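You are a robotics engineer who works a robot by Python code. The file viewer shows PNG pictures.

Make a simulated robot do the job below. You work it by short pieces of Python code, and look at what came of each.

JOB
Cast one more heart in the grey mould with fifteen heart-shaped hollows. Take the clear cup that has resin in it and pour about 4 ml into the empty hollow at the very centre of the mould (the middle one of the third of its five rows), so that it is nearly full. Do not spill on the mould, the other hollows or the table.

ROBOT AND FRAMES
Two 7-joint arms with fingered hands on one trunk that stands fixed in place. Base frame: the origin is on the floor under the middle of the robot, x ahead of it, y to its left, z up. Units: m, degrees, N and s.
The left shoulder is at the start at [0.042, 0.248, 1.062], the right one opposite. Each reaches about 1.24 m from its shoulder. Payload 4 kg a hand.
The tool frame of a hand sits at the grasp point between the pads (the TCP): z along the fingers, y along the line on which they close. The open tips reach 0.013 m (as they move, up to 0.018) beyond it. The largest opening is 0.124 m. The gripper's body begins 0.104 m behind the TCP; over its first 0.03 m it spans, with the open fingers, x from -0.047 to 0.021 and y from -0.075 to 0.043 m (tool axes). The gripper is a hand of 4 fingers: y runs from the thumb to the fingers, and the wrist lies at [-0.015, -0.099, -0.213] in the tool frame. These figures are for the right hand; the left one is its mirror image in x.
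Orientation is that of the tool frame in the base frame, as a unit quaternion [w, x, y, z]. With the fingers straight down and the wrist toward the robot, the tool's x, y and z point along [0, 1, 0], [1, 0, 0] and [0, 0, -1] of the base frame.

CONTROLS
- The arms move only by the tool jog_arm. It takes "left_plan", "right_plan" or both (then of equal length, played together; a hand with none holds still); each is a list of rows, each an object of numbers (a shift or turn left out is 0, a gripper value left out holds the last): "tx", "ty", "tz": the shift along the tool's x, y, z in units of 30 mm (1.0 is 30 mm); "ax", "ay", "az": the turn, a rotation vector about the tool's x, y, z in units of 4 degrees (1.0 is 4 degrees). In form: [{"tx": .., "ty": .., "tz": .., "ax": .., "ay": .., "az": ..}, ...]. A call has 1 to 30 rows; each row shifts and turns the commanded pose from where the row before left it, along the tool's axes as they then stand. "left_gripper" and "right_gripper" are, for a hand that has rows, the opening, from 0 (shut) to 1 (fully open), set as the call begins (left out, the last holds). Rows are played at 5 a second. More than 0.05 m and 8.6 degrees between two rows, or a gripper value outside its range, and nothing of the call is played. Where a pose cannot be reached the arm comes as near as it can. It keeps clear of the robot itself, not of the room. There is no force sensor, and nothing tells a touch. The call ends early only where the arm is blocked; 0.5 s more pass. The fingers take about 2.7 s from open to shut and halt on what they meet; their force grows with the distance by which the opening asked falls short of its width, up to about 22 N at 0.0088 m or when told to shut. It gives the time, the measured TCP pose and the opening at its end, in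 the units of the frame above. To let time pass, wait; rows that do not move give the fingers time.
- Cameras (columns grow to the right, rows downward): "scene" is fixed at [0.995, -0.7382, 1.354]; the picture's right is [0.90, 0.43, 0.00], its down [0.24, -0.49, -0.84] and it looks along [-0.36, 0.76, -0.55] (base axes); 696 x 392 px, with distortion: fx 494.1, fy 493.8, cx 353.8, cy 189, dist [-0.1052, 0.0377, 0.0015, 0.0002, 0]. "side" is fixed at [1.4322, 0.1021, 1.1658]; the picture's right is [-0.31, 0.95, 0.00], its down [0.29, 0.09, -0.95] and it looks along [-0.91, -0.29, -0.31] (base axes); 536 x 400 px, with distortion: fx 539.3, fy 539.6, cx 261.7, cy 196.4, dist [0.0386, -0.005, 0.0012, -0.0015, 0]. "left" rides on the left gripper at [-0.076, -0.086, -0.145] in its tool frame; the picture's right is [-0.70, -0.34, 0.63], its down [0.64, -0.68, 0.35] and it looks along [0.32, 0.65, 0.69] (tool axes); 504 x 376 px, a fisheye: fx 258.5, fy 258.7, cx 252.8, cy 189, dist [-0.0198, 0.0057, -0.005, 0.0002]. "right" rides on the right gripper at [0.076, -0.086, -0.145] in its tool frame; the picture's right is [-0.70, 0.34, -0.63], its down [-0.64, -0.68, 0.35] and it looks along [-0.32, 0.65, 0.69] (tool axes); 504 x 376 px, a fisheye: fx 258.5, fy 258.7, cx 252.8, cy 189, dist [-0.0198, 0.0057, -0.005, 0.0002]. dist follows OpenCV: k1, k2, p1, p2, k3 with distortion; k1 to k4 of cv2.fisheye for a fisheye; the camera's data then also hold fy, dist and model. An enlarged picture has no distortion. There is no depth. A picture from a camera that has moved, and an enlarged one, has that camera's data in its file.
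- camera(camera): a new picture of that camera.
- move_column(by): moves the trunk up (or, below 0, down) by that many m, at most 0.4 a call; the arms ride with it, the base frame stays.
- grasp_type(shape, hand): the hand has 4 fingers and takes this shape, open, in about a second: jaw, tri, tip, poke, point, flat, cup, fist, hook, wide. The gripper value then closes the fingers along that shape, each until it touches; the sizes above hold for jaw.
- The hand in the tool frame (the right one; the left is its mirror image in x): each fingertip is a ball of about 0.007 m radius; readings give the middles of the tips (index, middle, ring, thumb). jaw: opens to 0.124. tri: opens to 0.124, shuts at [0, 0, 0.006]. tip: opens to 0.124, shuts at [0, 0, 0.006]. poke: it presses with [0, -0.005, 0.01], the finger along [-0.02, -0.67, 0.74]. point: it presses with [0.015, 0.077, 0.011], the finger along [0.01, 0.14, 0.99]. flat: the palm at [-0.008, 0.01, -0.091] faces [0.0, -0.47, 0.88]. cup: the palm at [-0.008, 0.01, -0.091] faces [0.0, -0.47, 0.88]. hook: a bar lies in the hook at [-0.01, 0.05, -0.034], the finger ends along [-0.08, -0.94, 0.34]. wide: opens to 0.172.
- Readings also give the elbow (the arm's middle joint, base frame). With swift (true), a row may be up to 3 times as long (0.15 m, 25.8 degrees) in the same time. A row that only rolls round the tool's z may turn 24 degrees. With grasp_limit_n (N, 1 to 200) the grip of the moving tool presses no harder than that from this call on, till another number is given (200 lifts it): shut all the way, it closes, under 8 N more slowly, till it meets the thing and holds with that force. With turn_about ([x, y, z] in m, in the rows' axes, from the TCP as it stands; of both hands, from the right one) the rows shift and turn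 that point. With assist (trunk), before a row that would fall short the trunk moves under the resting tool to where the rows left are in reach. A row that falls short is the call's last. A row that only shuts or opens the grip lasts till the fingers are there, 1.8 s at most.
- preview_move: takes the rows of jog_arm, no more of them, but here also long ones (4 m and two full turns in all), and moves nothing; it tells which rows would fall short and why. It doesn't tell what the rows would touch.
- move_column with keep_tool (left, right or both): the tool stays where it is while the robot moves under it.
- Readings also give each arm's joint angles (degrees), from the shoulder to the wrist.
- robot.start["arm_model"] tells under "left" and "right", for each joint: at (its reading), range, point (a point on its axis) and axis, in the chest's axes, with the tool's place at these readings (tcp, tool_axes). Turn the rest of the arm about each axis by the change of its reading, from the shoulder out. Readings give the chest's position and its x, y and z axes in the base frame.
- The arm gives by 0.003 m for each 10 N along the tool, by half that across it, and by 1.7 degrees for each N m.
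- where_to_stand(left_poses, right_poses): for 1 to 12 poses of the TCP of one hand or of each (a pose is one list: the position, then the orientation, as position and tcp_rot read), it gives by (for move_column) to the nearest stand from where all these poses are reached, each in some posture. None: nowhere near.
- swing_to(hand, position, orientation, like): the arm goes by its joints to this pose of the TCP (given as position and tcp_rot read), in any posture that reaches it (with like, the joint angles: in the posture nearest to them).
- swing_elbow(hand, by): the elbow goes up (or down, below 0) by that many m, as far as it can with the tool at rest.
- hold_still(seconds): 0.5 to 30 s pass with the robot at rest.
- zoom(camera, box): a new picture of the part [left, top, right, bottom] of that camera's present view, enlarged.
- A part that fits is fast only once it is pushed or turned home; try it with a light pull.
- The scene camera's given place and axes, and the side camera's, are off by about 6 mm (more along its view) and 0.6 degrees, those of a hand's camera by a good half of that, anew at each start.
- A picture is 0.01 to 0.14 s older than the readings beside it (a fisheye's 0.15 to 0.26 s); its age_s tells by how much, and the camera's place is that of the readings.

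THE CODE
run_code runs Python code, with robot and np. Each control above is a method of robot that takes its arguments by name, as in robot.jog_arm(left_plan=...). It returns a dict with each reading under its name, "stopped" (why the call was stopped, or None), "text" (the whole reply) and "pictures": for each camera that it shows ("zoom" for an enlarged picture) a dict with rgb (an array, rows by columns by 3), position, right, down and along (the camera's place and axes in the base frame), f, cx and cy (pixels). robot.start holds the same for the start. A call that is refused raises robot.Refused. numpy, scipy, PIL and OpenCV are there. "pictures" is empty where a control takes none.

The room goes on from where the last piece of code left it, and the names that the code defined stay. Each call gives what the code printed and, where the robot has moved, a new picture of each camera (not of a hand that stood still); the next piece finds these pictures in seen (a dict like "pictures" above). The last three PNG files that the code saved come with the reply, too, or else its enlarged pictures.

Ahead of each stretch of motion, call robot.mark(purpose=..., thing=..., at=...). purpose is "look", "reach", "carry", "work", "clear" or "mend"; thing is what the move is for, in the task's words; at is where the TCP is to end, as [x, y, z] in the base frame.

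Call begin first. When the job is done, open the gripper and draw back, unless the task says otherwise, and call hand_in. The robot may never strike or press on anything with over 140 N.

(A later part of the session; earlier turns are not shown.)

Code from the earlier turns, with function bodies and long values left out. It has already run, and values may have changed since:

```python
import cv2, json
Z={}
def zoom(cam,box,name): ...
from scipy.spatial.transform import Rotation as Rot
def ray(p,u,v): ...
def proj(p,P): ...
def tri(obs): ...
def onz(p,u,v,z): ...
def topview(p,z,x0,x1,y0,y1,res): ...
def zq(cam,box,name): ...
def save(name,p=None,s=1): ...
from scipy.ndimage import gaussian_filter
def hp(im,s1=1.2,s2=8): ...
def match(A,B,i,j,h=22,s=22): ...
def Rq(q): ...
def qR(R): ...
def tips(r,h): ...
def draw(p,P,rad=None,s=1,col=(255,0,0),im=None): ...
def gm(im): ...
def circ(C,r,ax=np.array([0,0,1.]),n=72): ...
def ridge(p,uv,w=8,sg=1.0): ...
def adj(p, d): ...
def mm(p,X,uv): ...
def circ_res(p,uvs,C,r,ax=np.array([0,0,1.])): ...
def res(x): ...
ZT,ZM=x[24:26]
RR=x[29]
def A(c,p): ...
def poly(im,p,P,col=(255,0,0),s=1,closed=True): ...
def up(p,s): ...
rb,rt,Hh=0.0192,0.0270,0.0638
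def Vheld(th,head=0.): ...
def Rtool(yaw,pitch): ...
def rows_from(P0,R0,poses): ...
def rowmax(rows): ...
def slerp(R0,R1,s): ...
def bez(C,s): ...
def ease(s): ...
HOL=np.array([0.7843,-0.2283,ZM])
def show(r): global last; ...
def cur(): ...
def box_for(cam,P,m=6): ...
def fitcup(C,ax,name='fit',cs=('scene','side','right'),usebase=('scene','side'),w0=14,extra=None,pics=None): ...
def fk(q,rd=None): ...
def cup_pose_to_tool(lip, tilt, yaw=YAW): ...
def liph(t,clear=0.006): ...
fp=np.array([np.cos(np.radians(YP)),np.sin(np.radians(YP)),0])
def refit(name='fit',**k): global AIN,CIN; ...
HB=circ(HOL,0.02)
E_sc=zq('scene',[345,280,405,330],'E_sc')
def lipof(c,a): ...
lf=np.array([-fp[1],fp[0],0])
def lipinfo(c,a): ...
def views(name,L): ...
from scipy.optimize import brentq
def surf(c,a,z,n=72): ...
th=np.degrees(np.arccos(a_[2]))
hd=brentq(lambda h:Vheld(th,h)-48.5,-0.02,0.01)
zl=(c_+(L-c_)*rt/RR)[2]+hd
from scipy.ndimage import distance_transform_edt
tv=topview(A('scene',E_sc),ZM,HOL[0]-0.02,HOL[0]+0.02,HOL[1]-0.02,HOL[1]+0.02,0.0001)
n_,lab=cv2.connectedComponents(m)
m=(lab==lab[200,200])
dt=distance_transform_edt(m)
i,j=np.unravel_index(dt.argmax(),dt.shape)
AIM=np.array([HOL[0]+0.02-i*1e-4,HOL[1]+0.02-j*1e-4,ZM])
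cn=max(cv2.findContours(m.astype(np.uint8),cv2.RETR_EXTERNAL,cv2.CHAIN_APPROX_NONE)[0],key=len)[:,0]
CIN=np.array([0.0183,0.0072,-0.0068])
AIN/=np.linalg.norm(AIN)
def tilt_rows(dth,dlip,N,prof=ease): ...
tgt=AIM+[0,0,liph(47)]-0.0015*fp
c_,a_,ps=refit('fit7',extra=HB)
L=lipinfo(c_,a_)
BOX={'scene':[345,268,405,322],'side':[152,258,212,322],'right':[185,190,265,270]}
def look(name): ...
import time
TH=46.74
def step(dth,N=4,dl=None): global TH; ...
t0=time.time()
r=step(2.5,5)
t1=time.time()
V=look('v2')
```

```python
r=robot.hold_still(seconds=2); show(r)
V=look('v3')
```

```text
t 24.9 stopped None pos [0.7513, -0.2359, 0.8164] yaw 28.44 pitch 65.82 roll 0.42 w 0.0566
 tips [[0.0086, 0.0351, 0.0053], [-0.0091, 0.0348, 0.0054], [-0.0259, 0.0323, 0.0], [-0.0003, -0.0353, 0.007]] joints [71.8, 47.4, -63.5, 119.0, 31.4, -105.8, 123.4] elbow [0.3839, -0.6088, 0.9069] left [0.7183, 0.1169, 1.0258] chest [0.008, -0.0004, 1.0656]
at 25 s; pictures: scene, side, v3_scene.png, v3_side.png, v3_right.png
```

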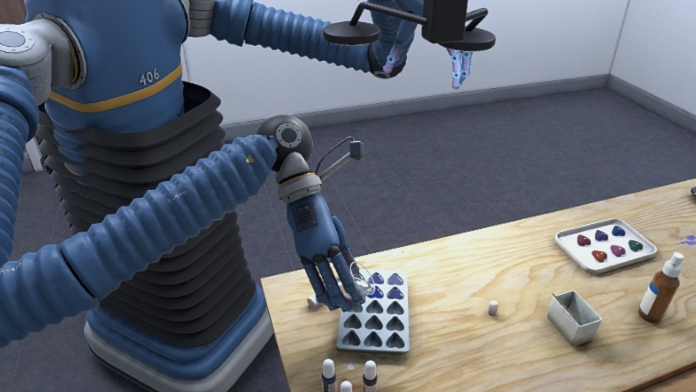

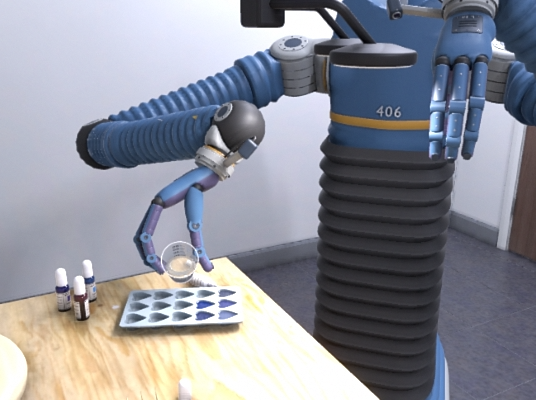

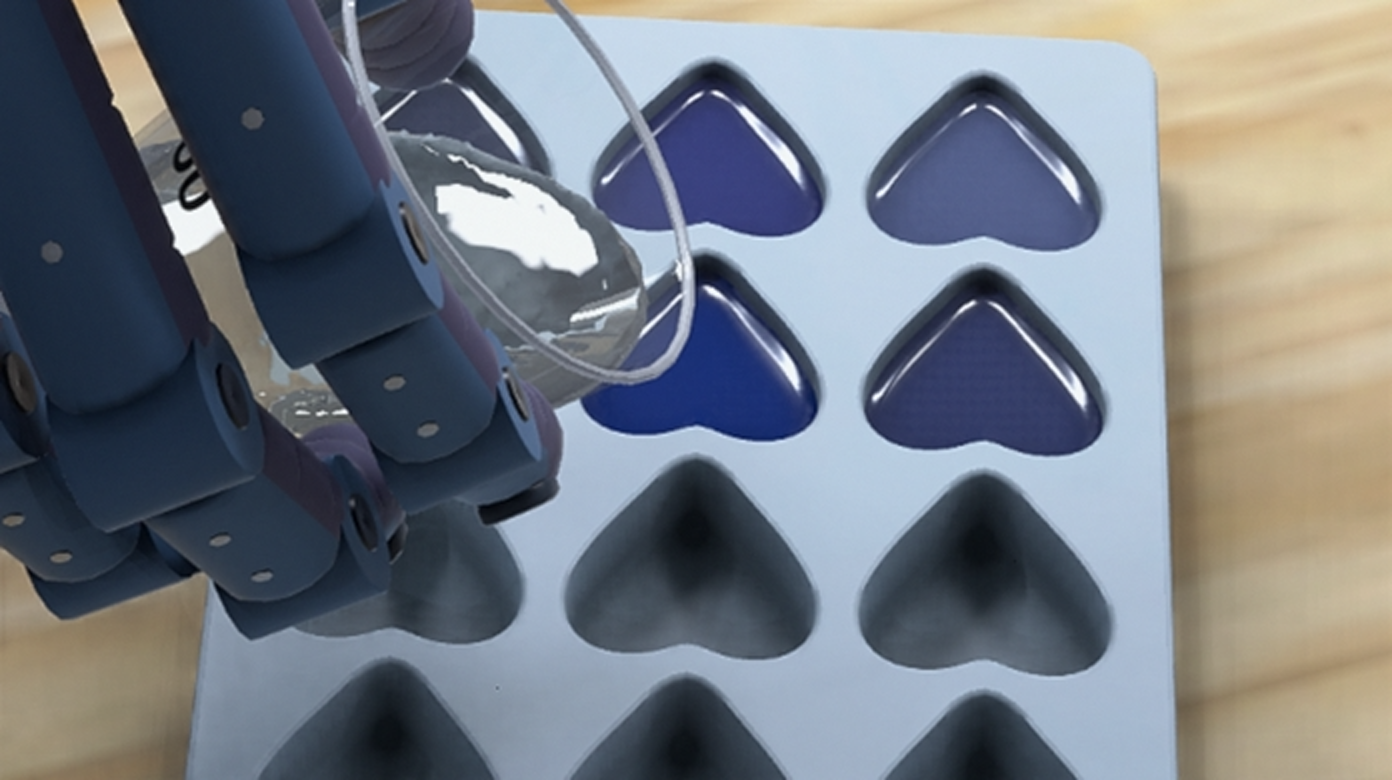

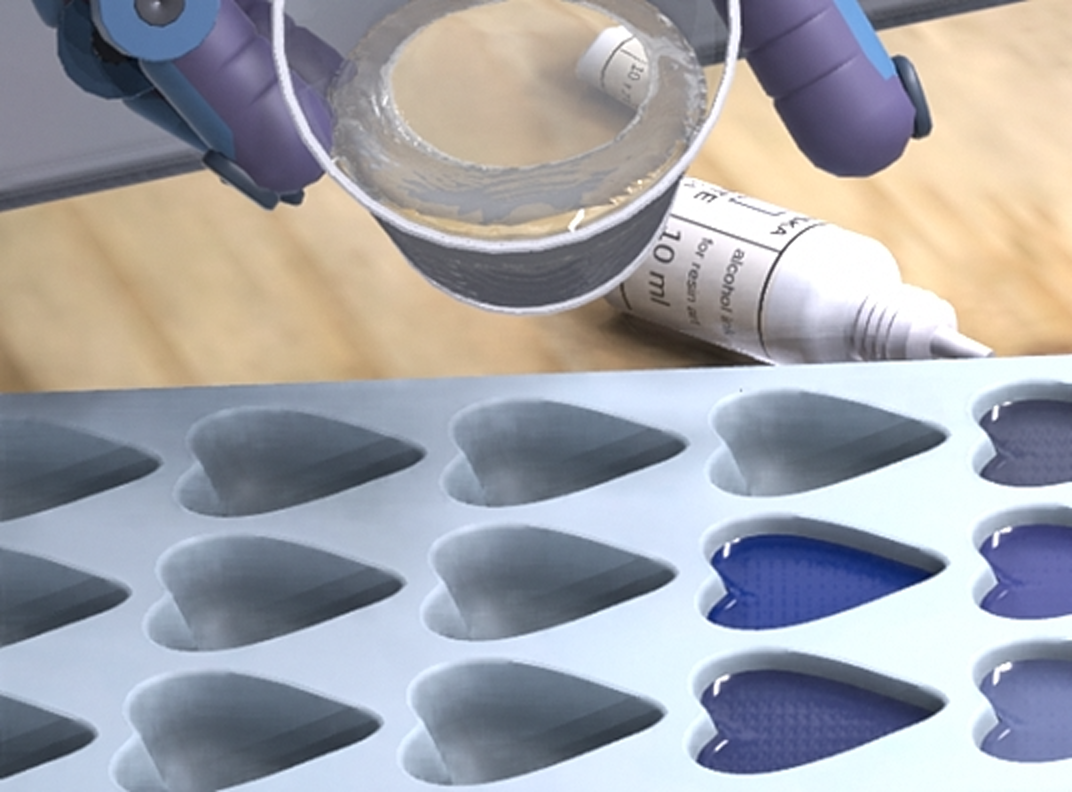

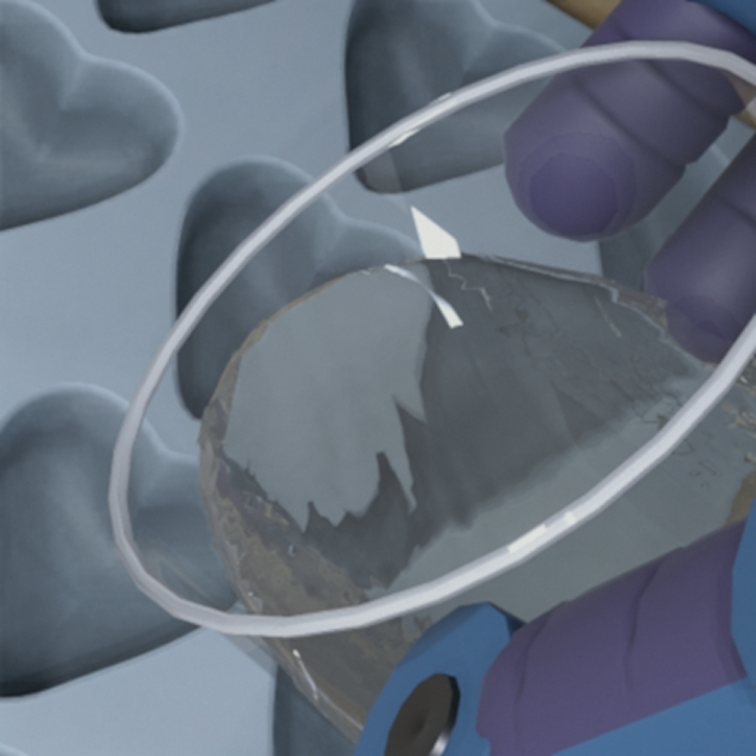

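```python
r=step(1.0,3)
rz=robot.zoom(camera='right',box=BOX['right']); print([k for k in rz], rz['text'][:300])
save('v4_right',rz['pictures']['zoom'],1.5)
p=zq('scene',BOX['scene'],'v4scene'); save('v4_scene',p,2)
```

```text
t 25.9 stopped None pos [0.7515, -0.2355, 0.8158] yaw 28.46 pitch 67.07 roll 0.59 w 0.0556
 tips [[0.0086, 0.0351, 0.0053], [-0.0091, 0.0348, 0.0054], [-0.0259, 0.0323, 0.0], [-0.0001, -0.0362, 0.0054]] joints [73.0, 47.2, -64.6, 118.5, 32.5, -106.5, 123.3] elbow [0.3884, -0.6057, 0.9084] left [0.7185, 0.1169, 1.0258] chest [0.0089, -0.0001, 1.064]
TH 50.24
['stopped', 'text', '5.93 times; it has an f, cx and cy of its own', 'pictures'] 5.93 times; it has an f, cx and cy of its own
at 26 s; pictures: scene, side, v4_right.png, v4_scene.png
```

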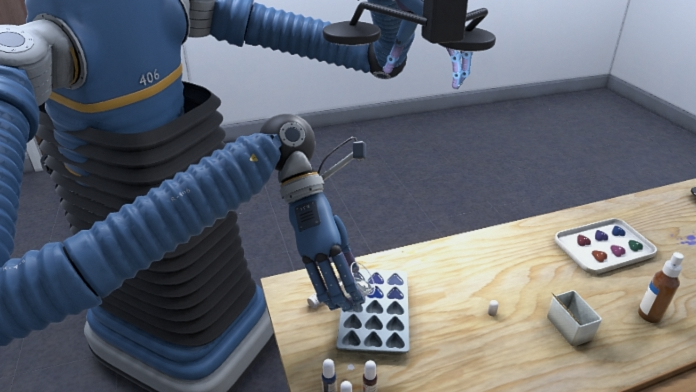

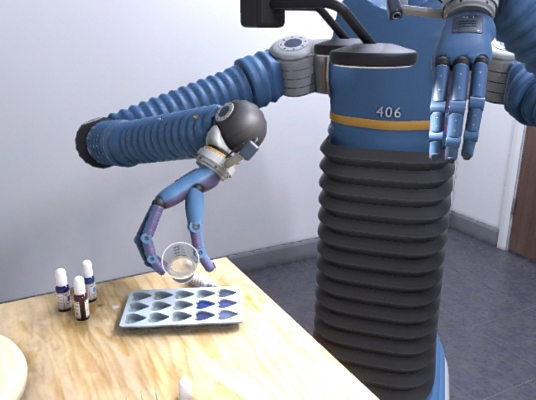

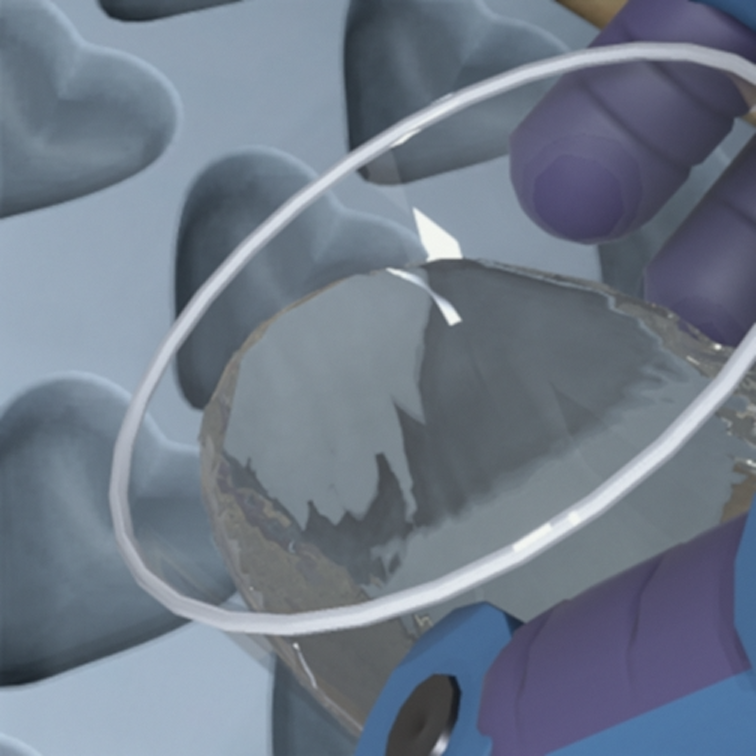

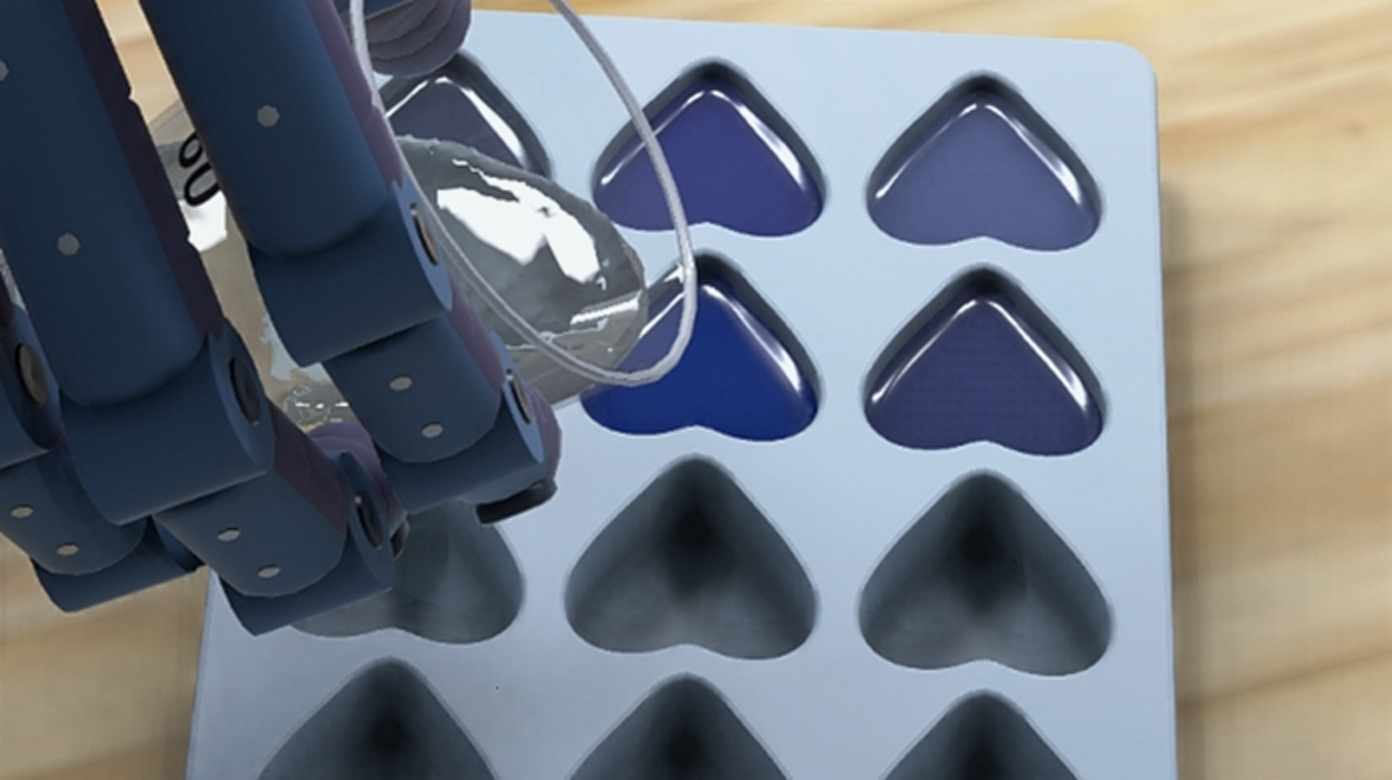

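```python
def look2(name,cs=('right','scene')):
    V={c:A(c,zq(c,BOX[c],name+c)) for c in cs}
    h=600; save(name,np.hstack([cv2.resize(V[c]['rgb'],None,fx=h/V[c]['rgb'].shape[0],fy=h/V[c]['rgb'].shape[0],interpolation=cv2.INTER_CUBIC) for c in cs])); return V
r=step(1.0,3); V=look2('v5')
```

```text
t 26.8 stopped None pos [0.7513, -0.2359, 0.8148] yaw 28.61 pitch 67.83 roll 0.30 w 0.0556
 tips [[0.0086, 0.0351, 0.0053], [-0.0091, 0.0348, 0.0054], [-0.0259, 0.0323, 0.0], [-0.0001, -0.0362, 0.0054]] joints [73.2, 46.9, -64.6, 118.0, 33.0, -106.9, 122.7] elbow [0.3891, -0.6035, 0.9104] left [0.7184, 0.1169, 1.0257] chest [0.0088, -0.0001, 1.0641]
TH 51.24
at 27 s; pictures: scene, side, v5.png
```

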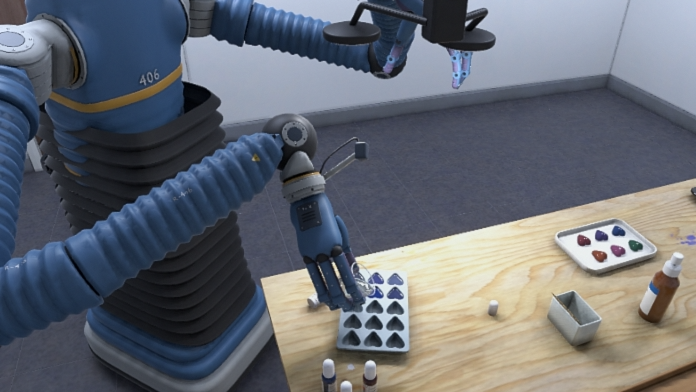

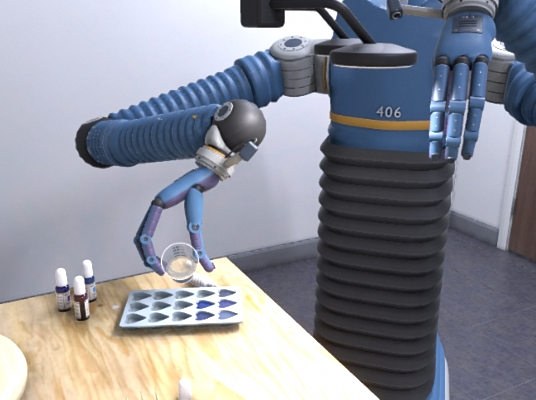

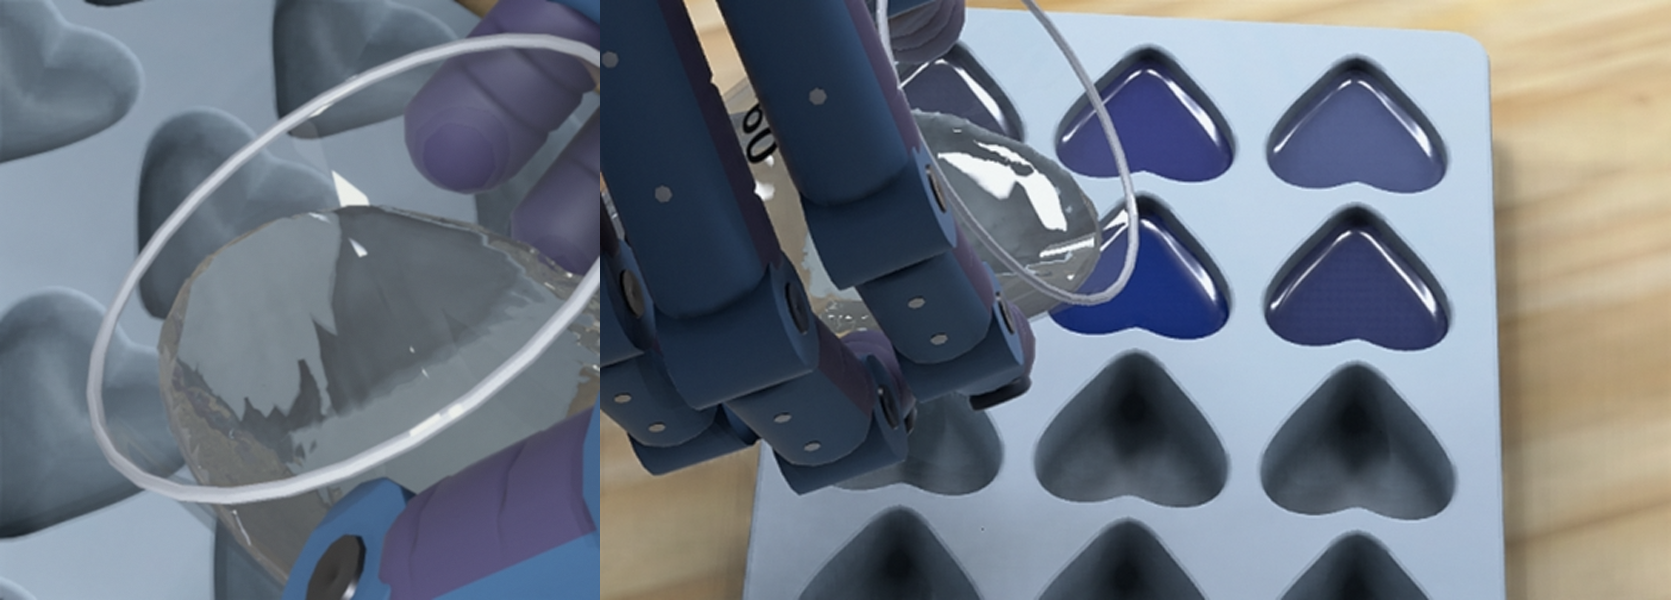

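```python
r=step(1.0,3); V=look2('v6')
```

```text
t 27.6 stopped None pos [0.7509, -0.2374, 0.8151] yaw 28.55 pitch 69.15 roll 0.31 w 0.0556
 tips [[0.0086, 0.0351, 0.0053], [-0.0091, 0.0348, 0.0054], [-0.0259, 0.0323, 0.0], [-0.0001, -0.0362, 0.0054]] joints [73.5, 46.7, -64.7, 117.7, 33.5, -107.7, 122.0] elbow [0.3945, -0.6028, 0.9084] left [0.7184, 0.1169, 1.0258] chest [0.0089, -0.0001, 1.0641]
TH 52.24
at 28 s; pictures: scene, side, v6.png
```

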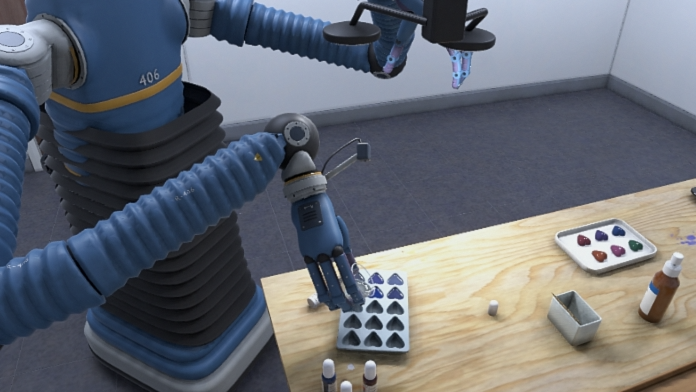

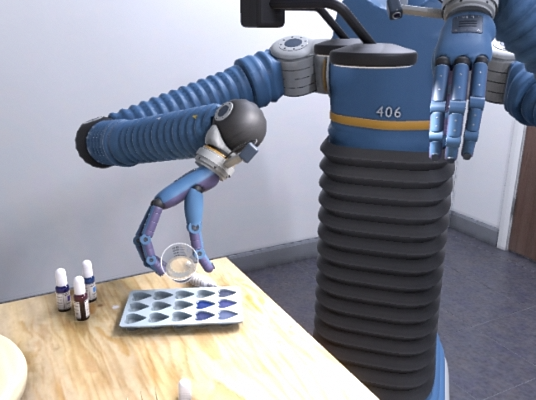

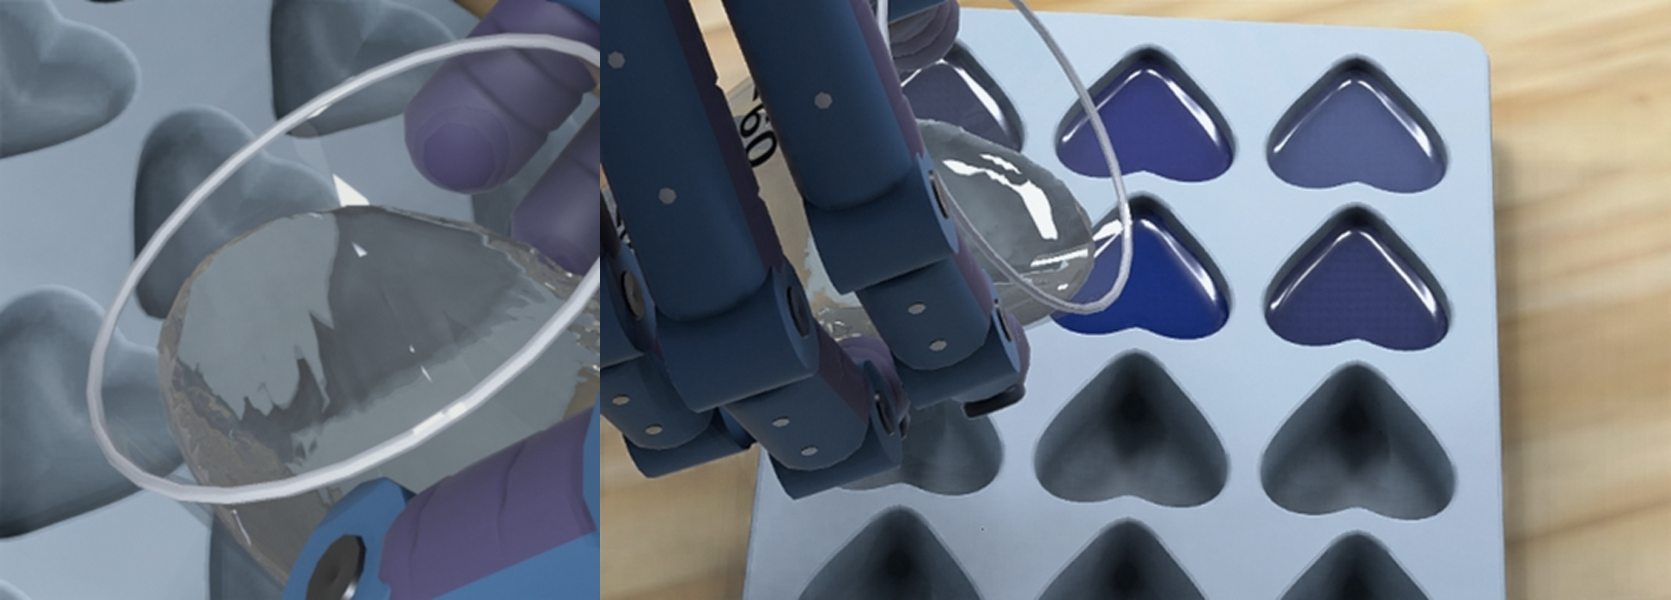

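```python
c_,a_,ps=refit('fit8',extra=HB); L=lipinfo(c_,a_)
th=np.degrees(np.arccos(a_[2])); hd=brentq(lambda h:Vheld(th,h)-48.5,-0.02,0.01); print('head',hd)
zl=(c_+(L-c_)*rt/RR)[2]+hd
p=A('side',zq('side',[150,236,212,290],'w1')); im=up(p,2); draw(p,surf(c_,a_,zl),s=2,im=im); save('w1',im)
p=A('right',zq('right',[190,190,310,310],'w2')); im=up(p,2); save('w2',im)
```

```text
rim [ 0.7675 -0.2363  0.8282] axis [0.7091 0.3419 0.6167] tilt 51.93 | in hand [ 0.0187  0.0071 -0.0069] [ 0.9542  0.042  -0.2963] med res mm 0.19
lip [ 0.783  -0.2289  0.8063] fwd -1.5 left 0.1 up 40.7 mm azimuth 25.7 base clear 6.6
head 0.0014380629473952924
at 28 s; pictures: w1.png, w2.png
```

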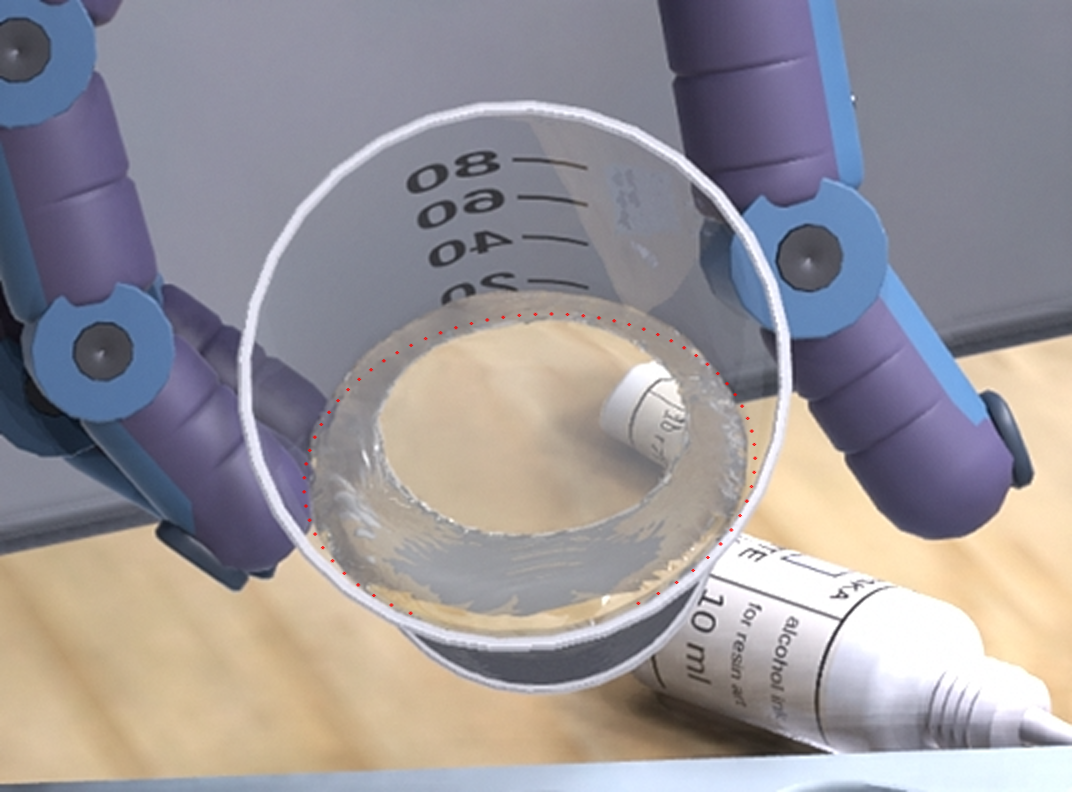

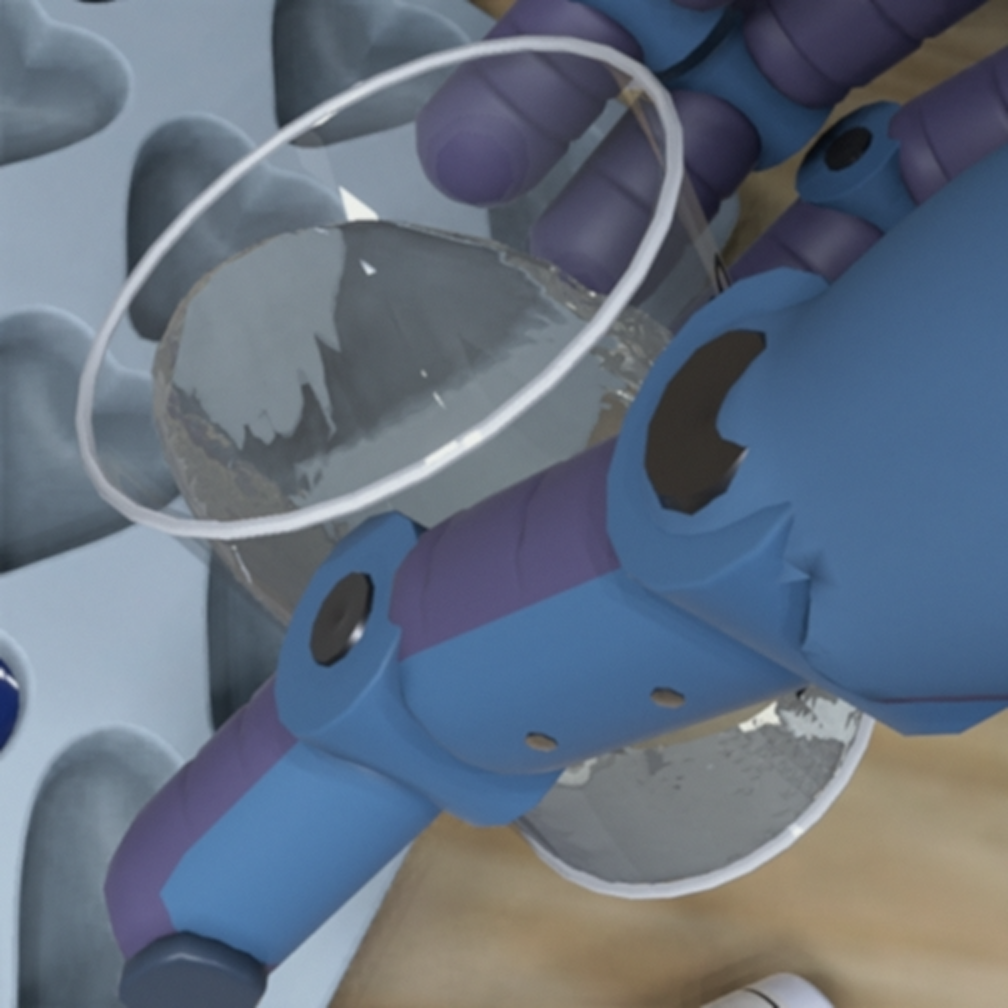

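```python
TH=51.93
t0=time.time(); r=step(1.0,4,dl=np.array([0,0,-0.001])+0.0005*lf); print('wall',time.time()-t0); V=look2('v7')
```

```text
t 28.7 stopped None pos [0.7514, -0.2355, 0.8137] yaw 28.55 pitch 70.08 roll 0.20 w 0.0556
 tips [[0.0086, 0.0351, 0.0053], [-0.0091, 0.0348, 0.0054], [-0.0259, 0.0323, 0.0], [-0.0001, -0.0362, 0.0054]] joints [73.7, 46.2, -64.7, 117.2, 34.1, -108.5, 121.5] elbow [0.3935, -0.6042, 0.9109] left [0.7183, 0.1169, 1.0258] chest [0.0088, -0.0001, 1.0641]
TH 52.93
wall 2.726478099822998
at 29 s; pictures: scene, side, v7.png
```

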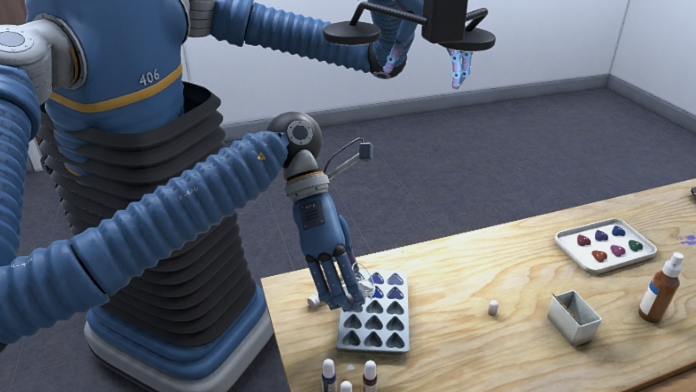

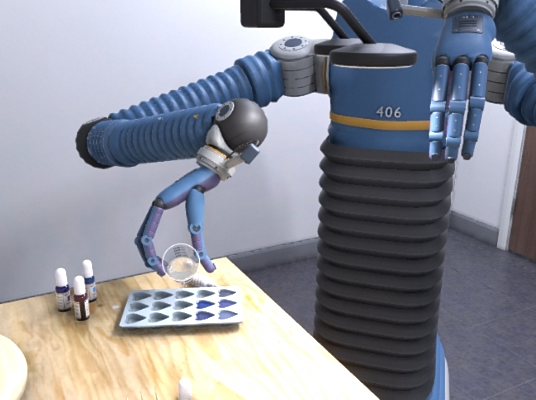

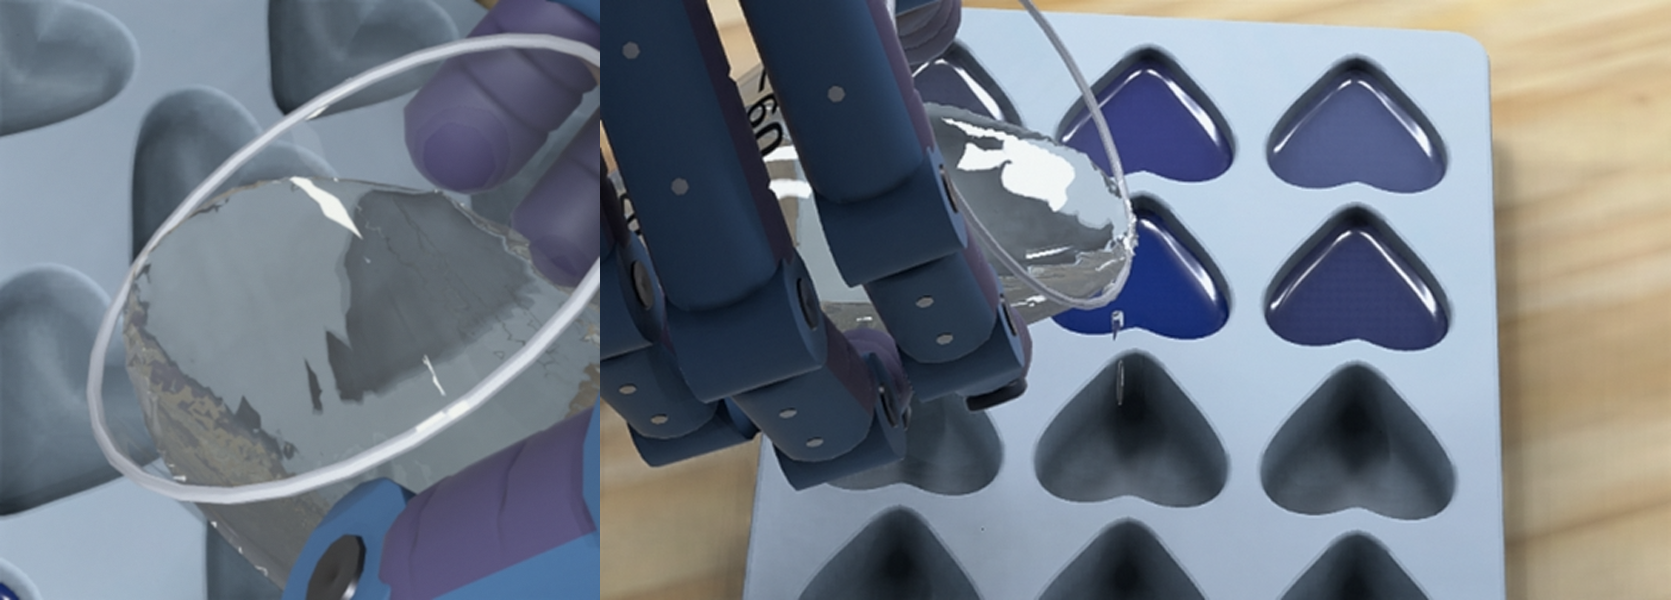

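```python
r=robot.hold_still(seconds=0.5); print(r['time_s'])
V=look2('v8',('scene','side'))
```

```text
32.1
at 32 s; pictures: scene, side, v8.png
```

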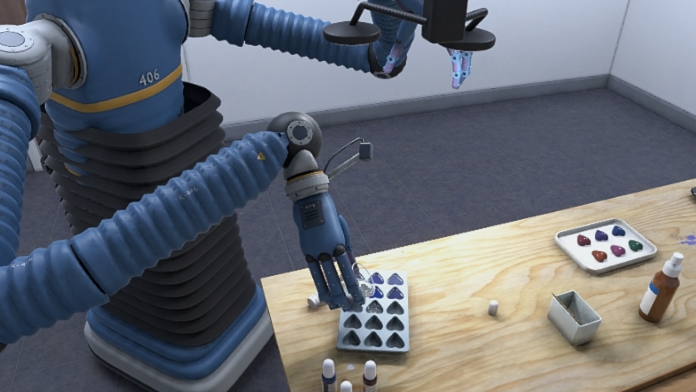

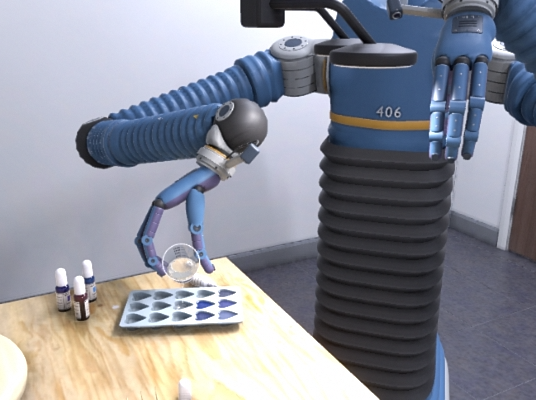

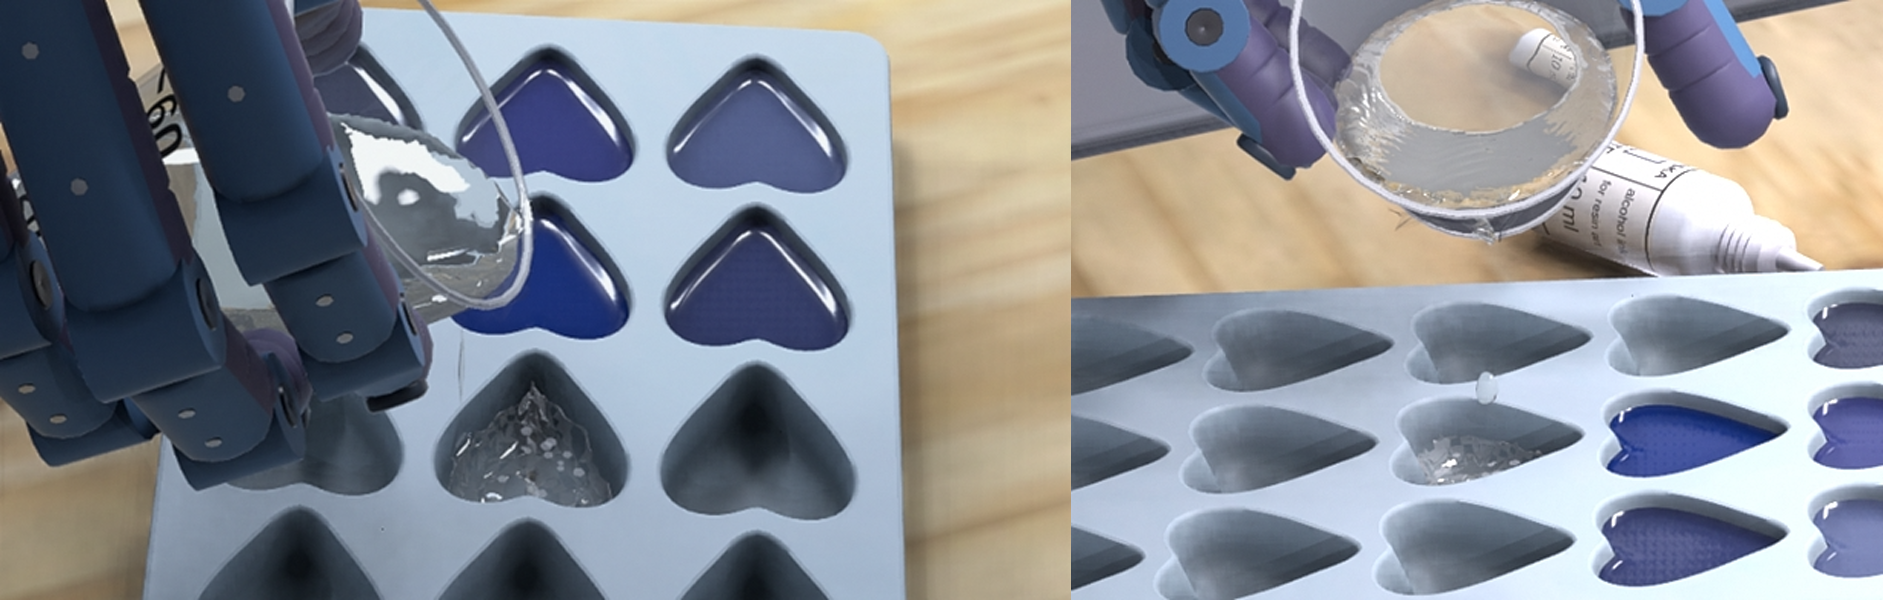

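```python
r=step(0.0,4,dl=0.004*fp)
BOX['scene2']=[352,282,398,322]; 
p1=zq('scene',[345,275,405,322],'v9s'); p2=zq('side',[150,265,215,325],'v9d'); save('v9s',p1,2); save('v9d',p2,2)
```

```text
t 34.4 stopped None pos [0.7542, -0.2341, 0.8149] yaw 28.55 pitch 70.08 roll 0.20 w 0.057
 tips [[0.0086, 0.0351, 0.0053], [-0.0091, 0.0348, 0.0054], [-0.0263, 0.0321, 0.0017], [0.0005, -0.0355, 0.0076]] joints [73.8, 45.8, -64.7, 116.7, 34.0, -108.4, 121.3] elbow [0.3993, -0.6007, 0.9124] left [0.7184, 0.117, 1.0258] chest [0.0089, -0.0001, 1.0641]
TH 52.93
at 35 s; pictures: scene, right, side, v9s.png, v9d.png
```

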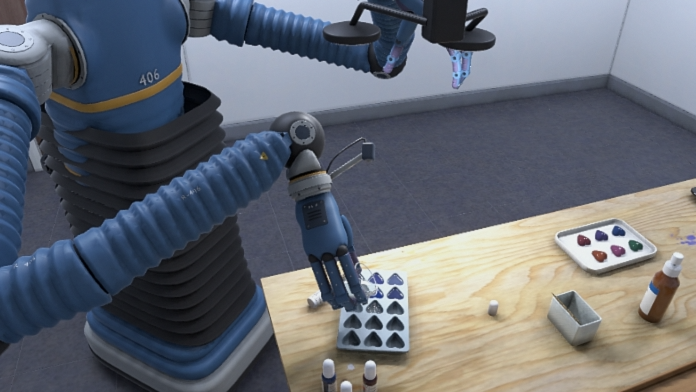

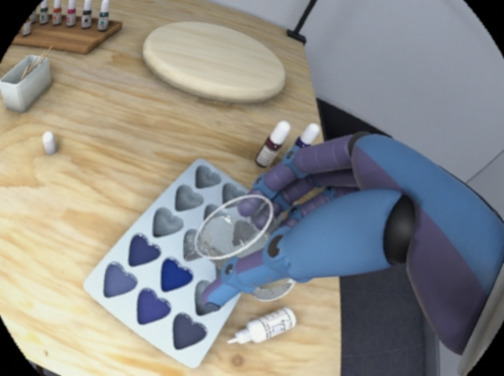

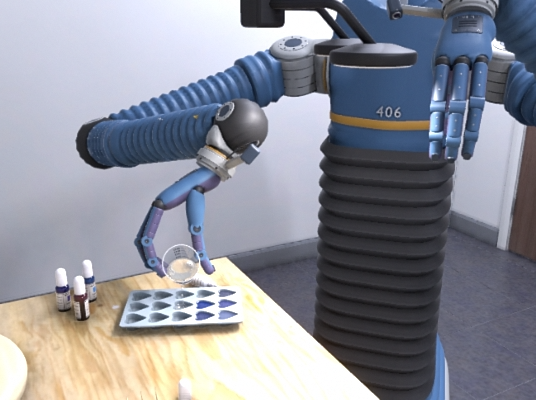

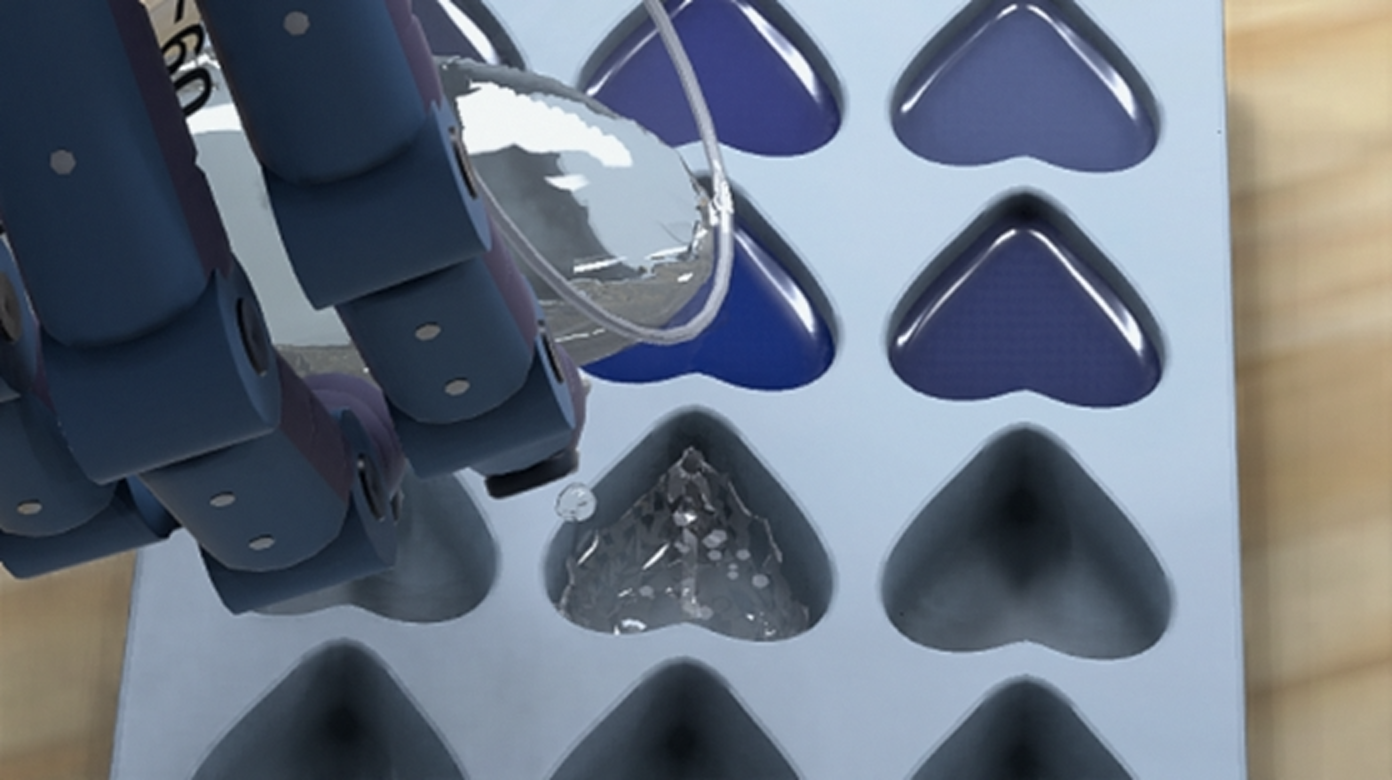

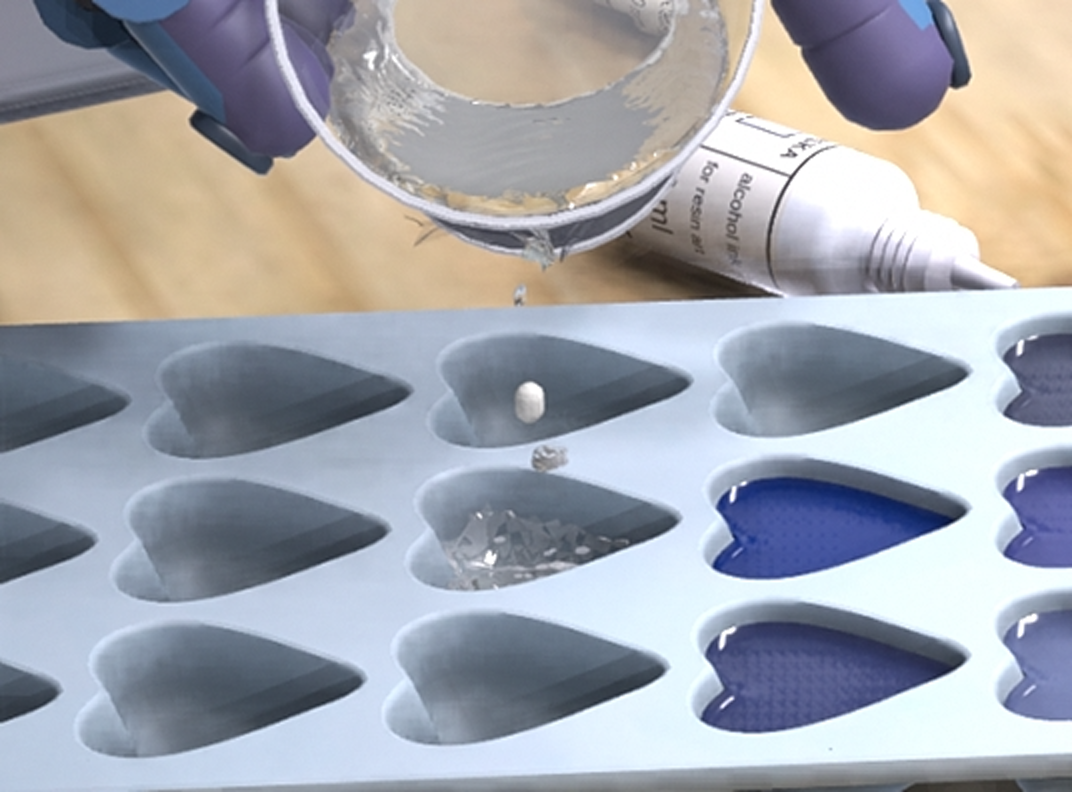

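```python
for nm,a,b in [('pendant',(585,383),(540,250)),('droplet',(575,502),(548,457))]:
    X,e=tri([(A('scene',Z['v9s']),a[0]/2,a[1]/2),(A('side',Z['v9d']),b[0]/2,b[1]/2)]); print(nm,(X-HOL)@fp*1e3,(X-HOL)@lf*1e3,(X-HOL)[2]*1e3,e)
r=step(0.0,4,dl=0.004*fp-0.0025*lf)
p1=zq('scene',[345,275,405,322],'v10s'); p2=zq('side',[150,265,215,325],'v10d'); save('v10s',p1,2); save('v10d',p2,2)
```

```text
pendant -11.575855208657348 0.8183099120587329 25.56358937701475 [3.5, 3.5]
droplet -10.864619977470896 2.9555710682292466 2.4581796401870193 [0.1, 0.1]
t 38.2 stopped None pos [0.7582, -0.2338, 0.8135] yaw 28.55 pitch 70.08 roll 0.20 w 0.0553
 tips [[0.0086, 0.0351, 0.0053], [-0.0091, 0.0348, 0.0054], [-0.0263, 0.0308, 0.0011], [-0.0003, -0.0361, 0.007]] joints [73.9, 45.6, -64.7, 116.1, 34.0, -108.1, 121.0] elbow [0.397, -0.5972, 0.9105] left [0.7184, 0.117, 1.0257] chest [0.0089, -0.0001, 1.0641]
TH 52.93
at 38 s; pictures: scene, right, side, v10s.png, v10d.png
```

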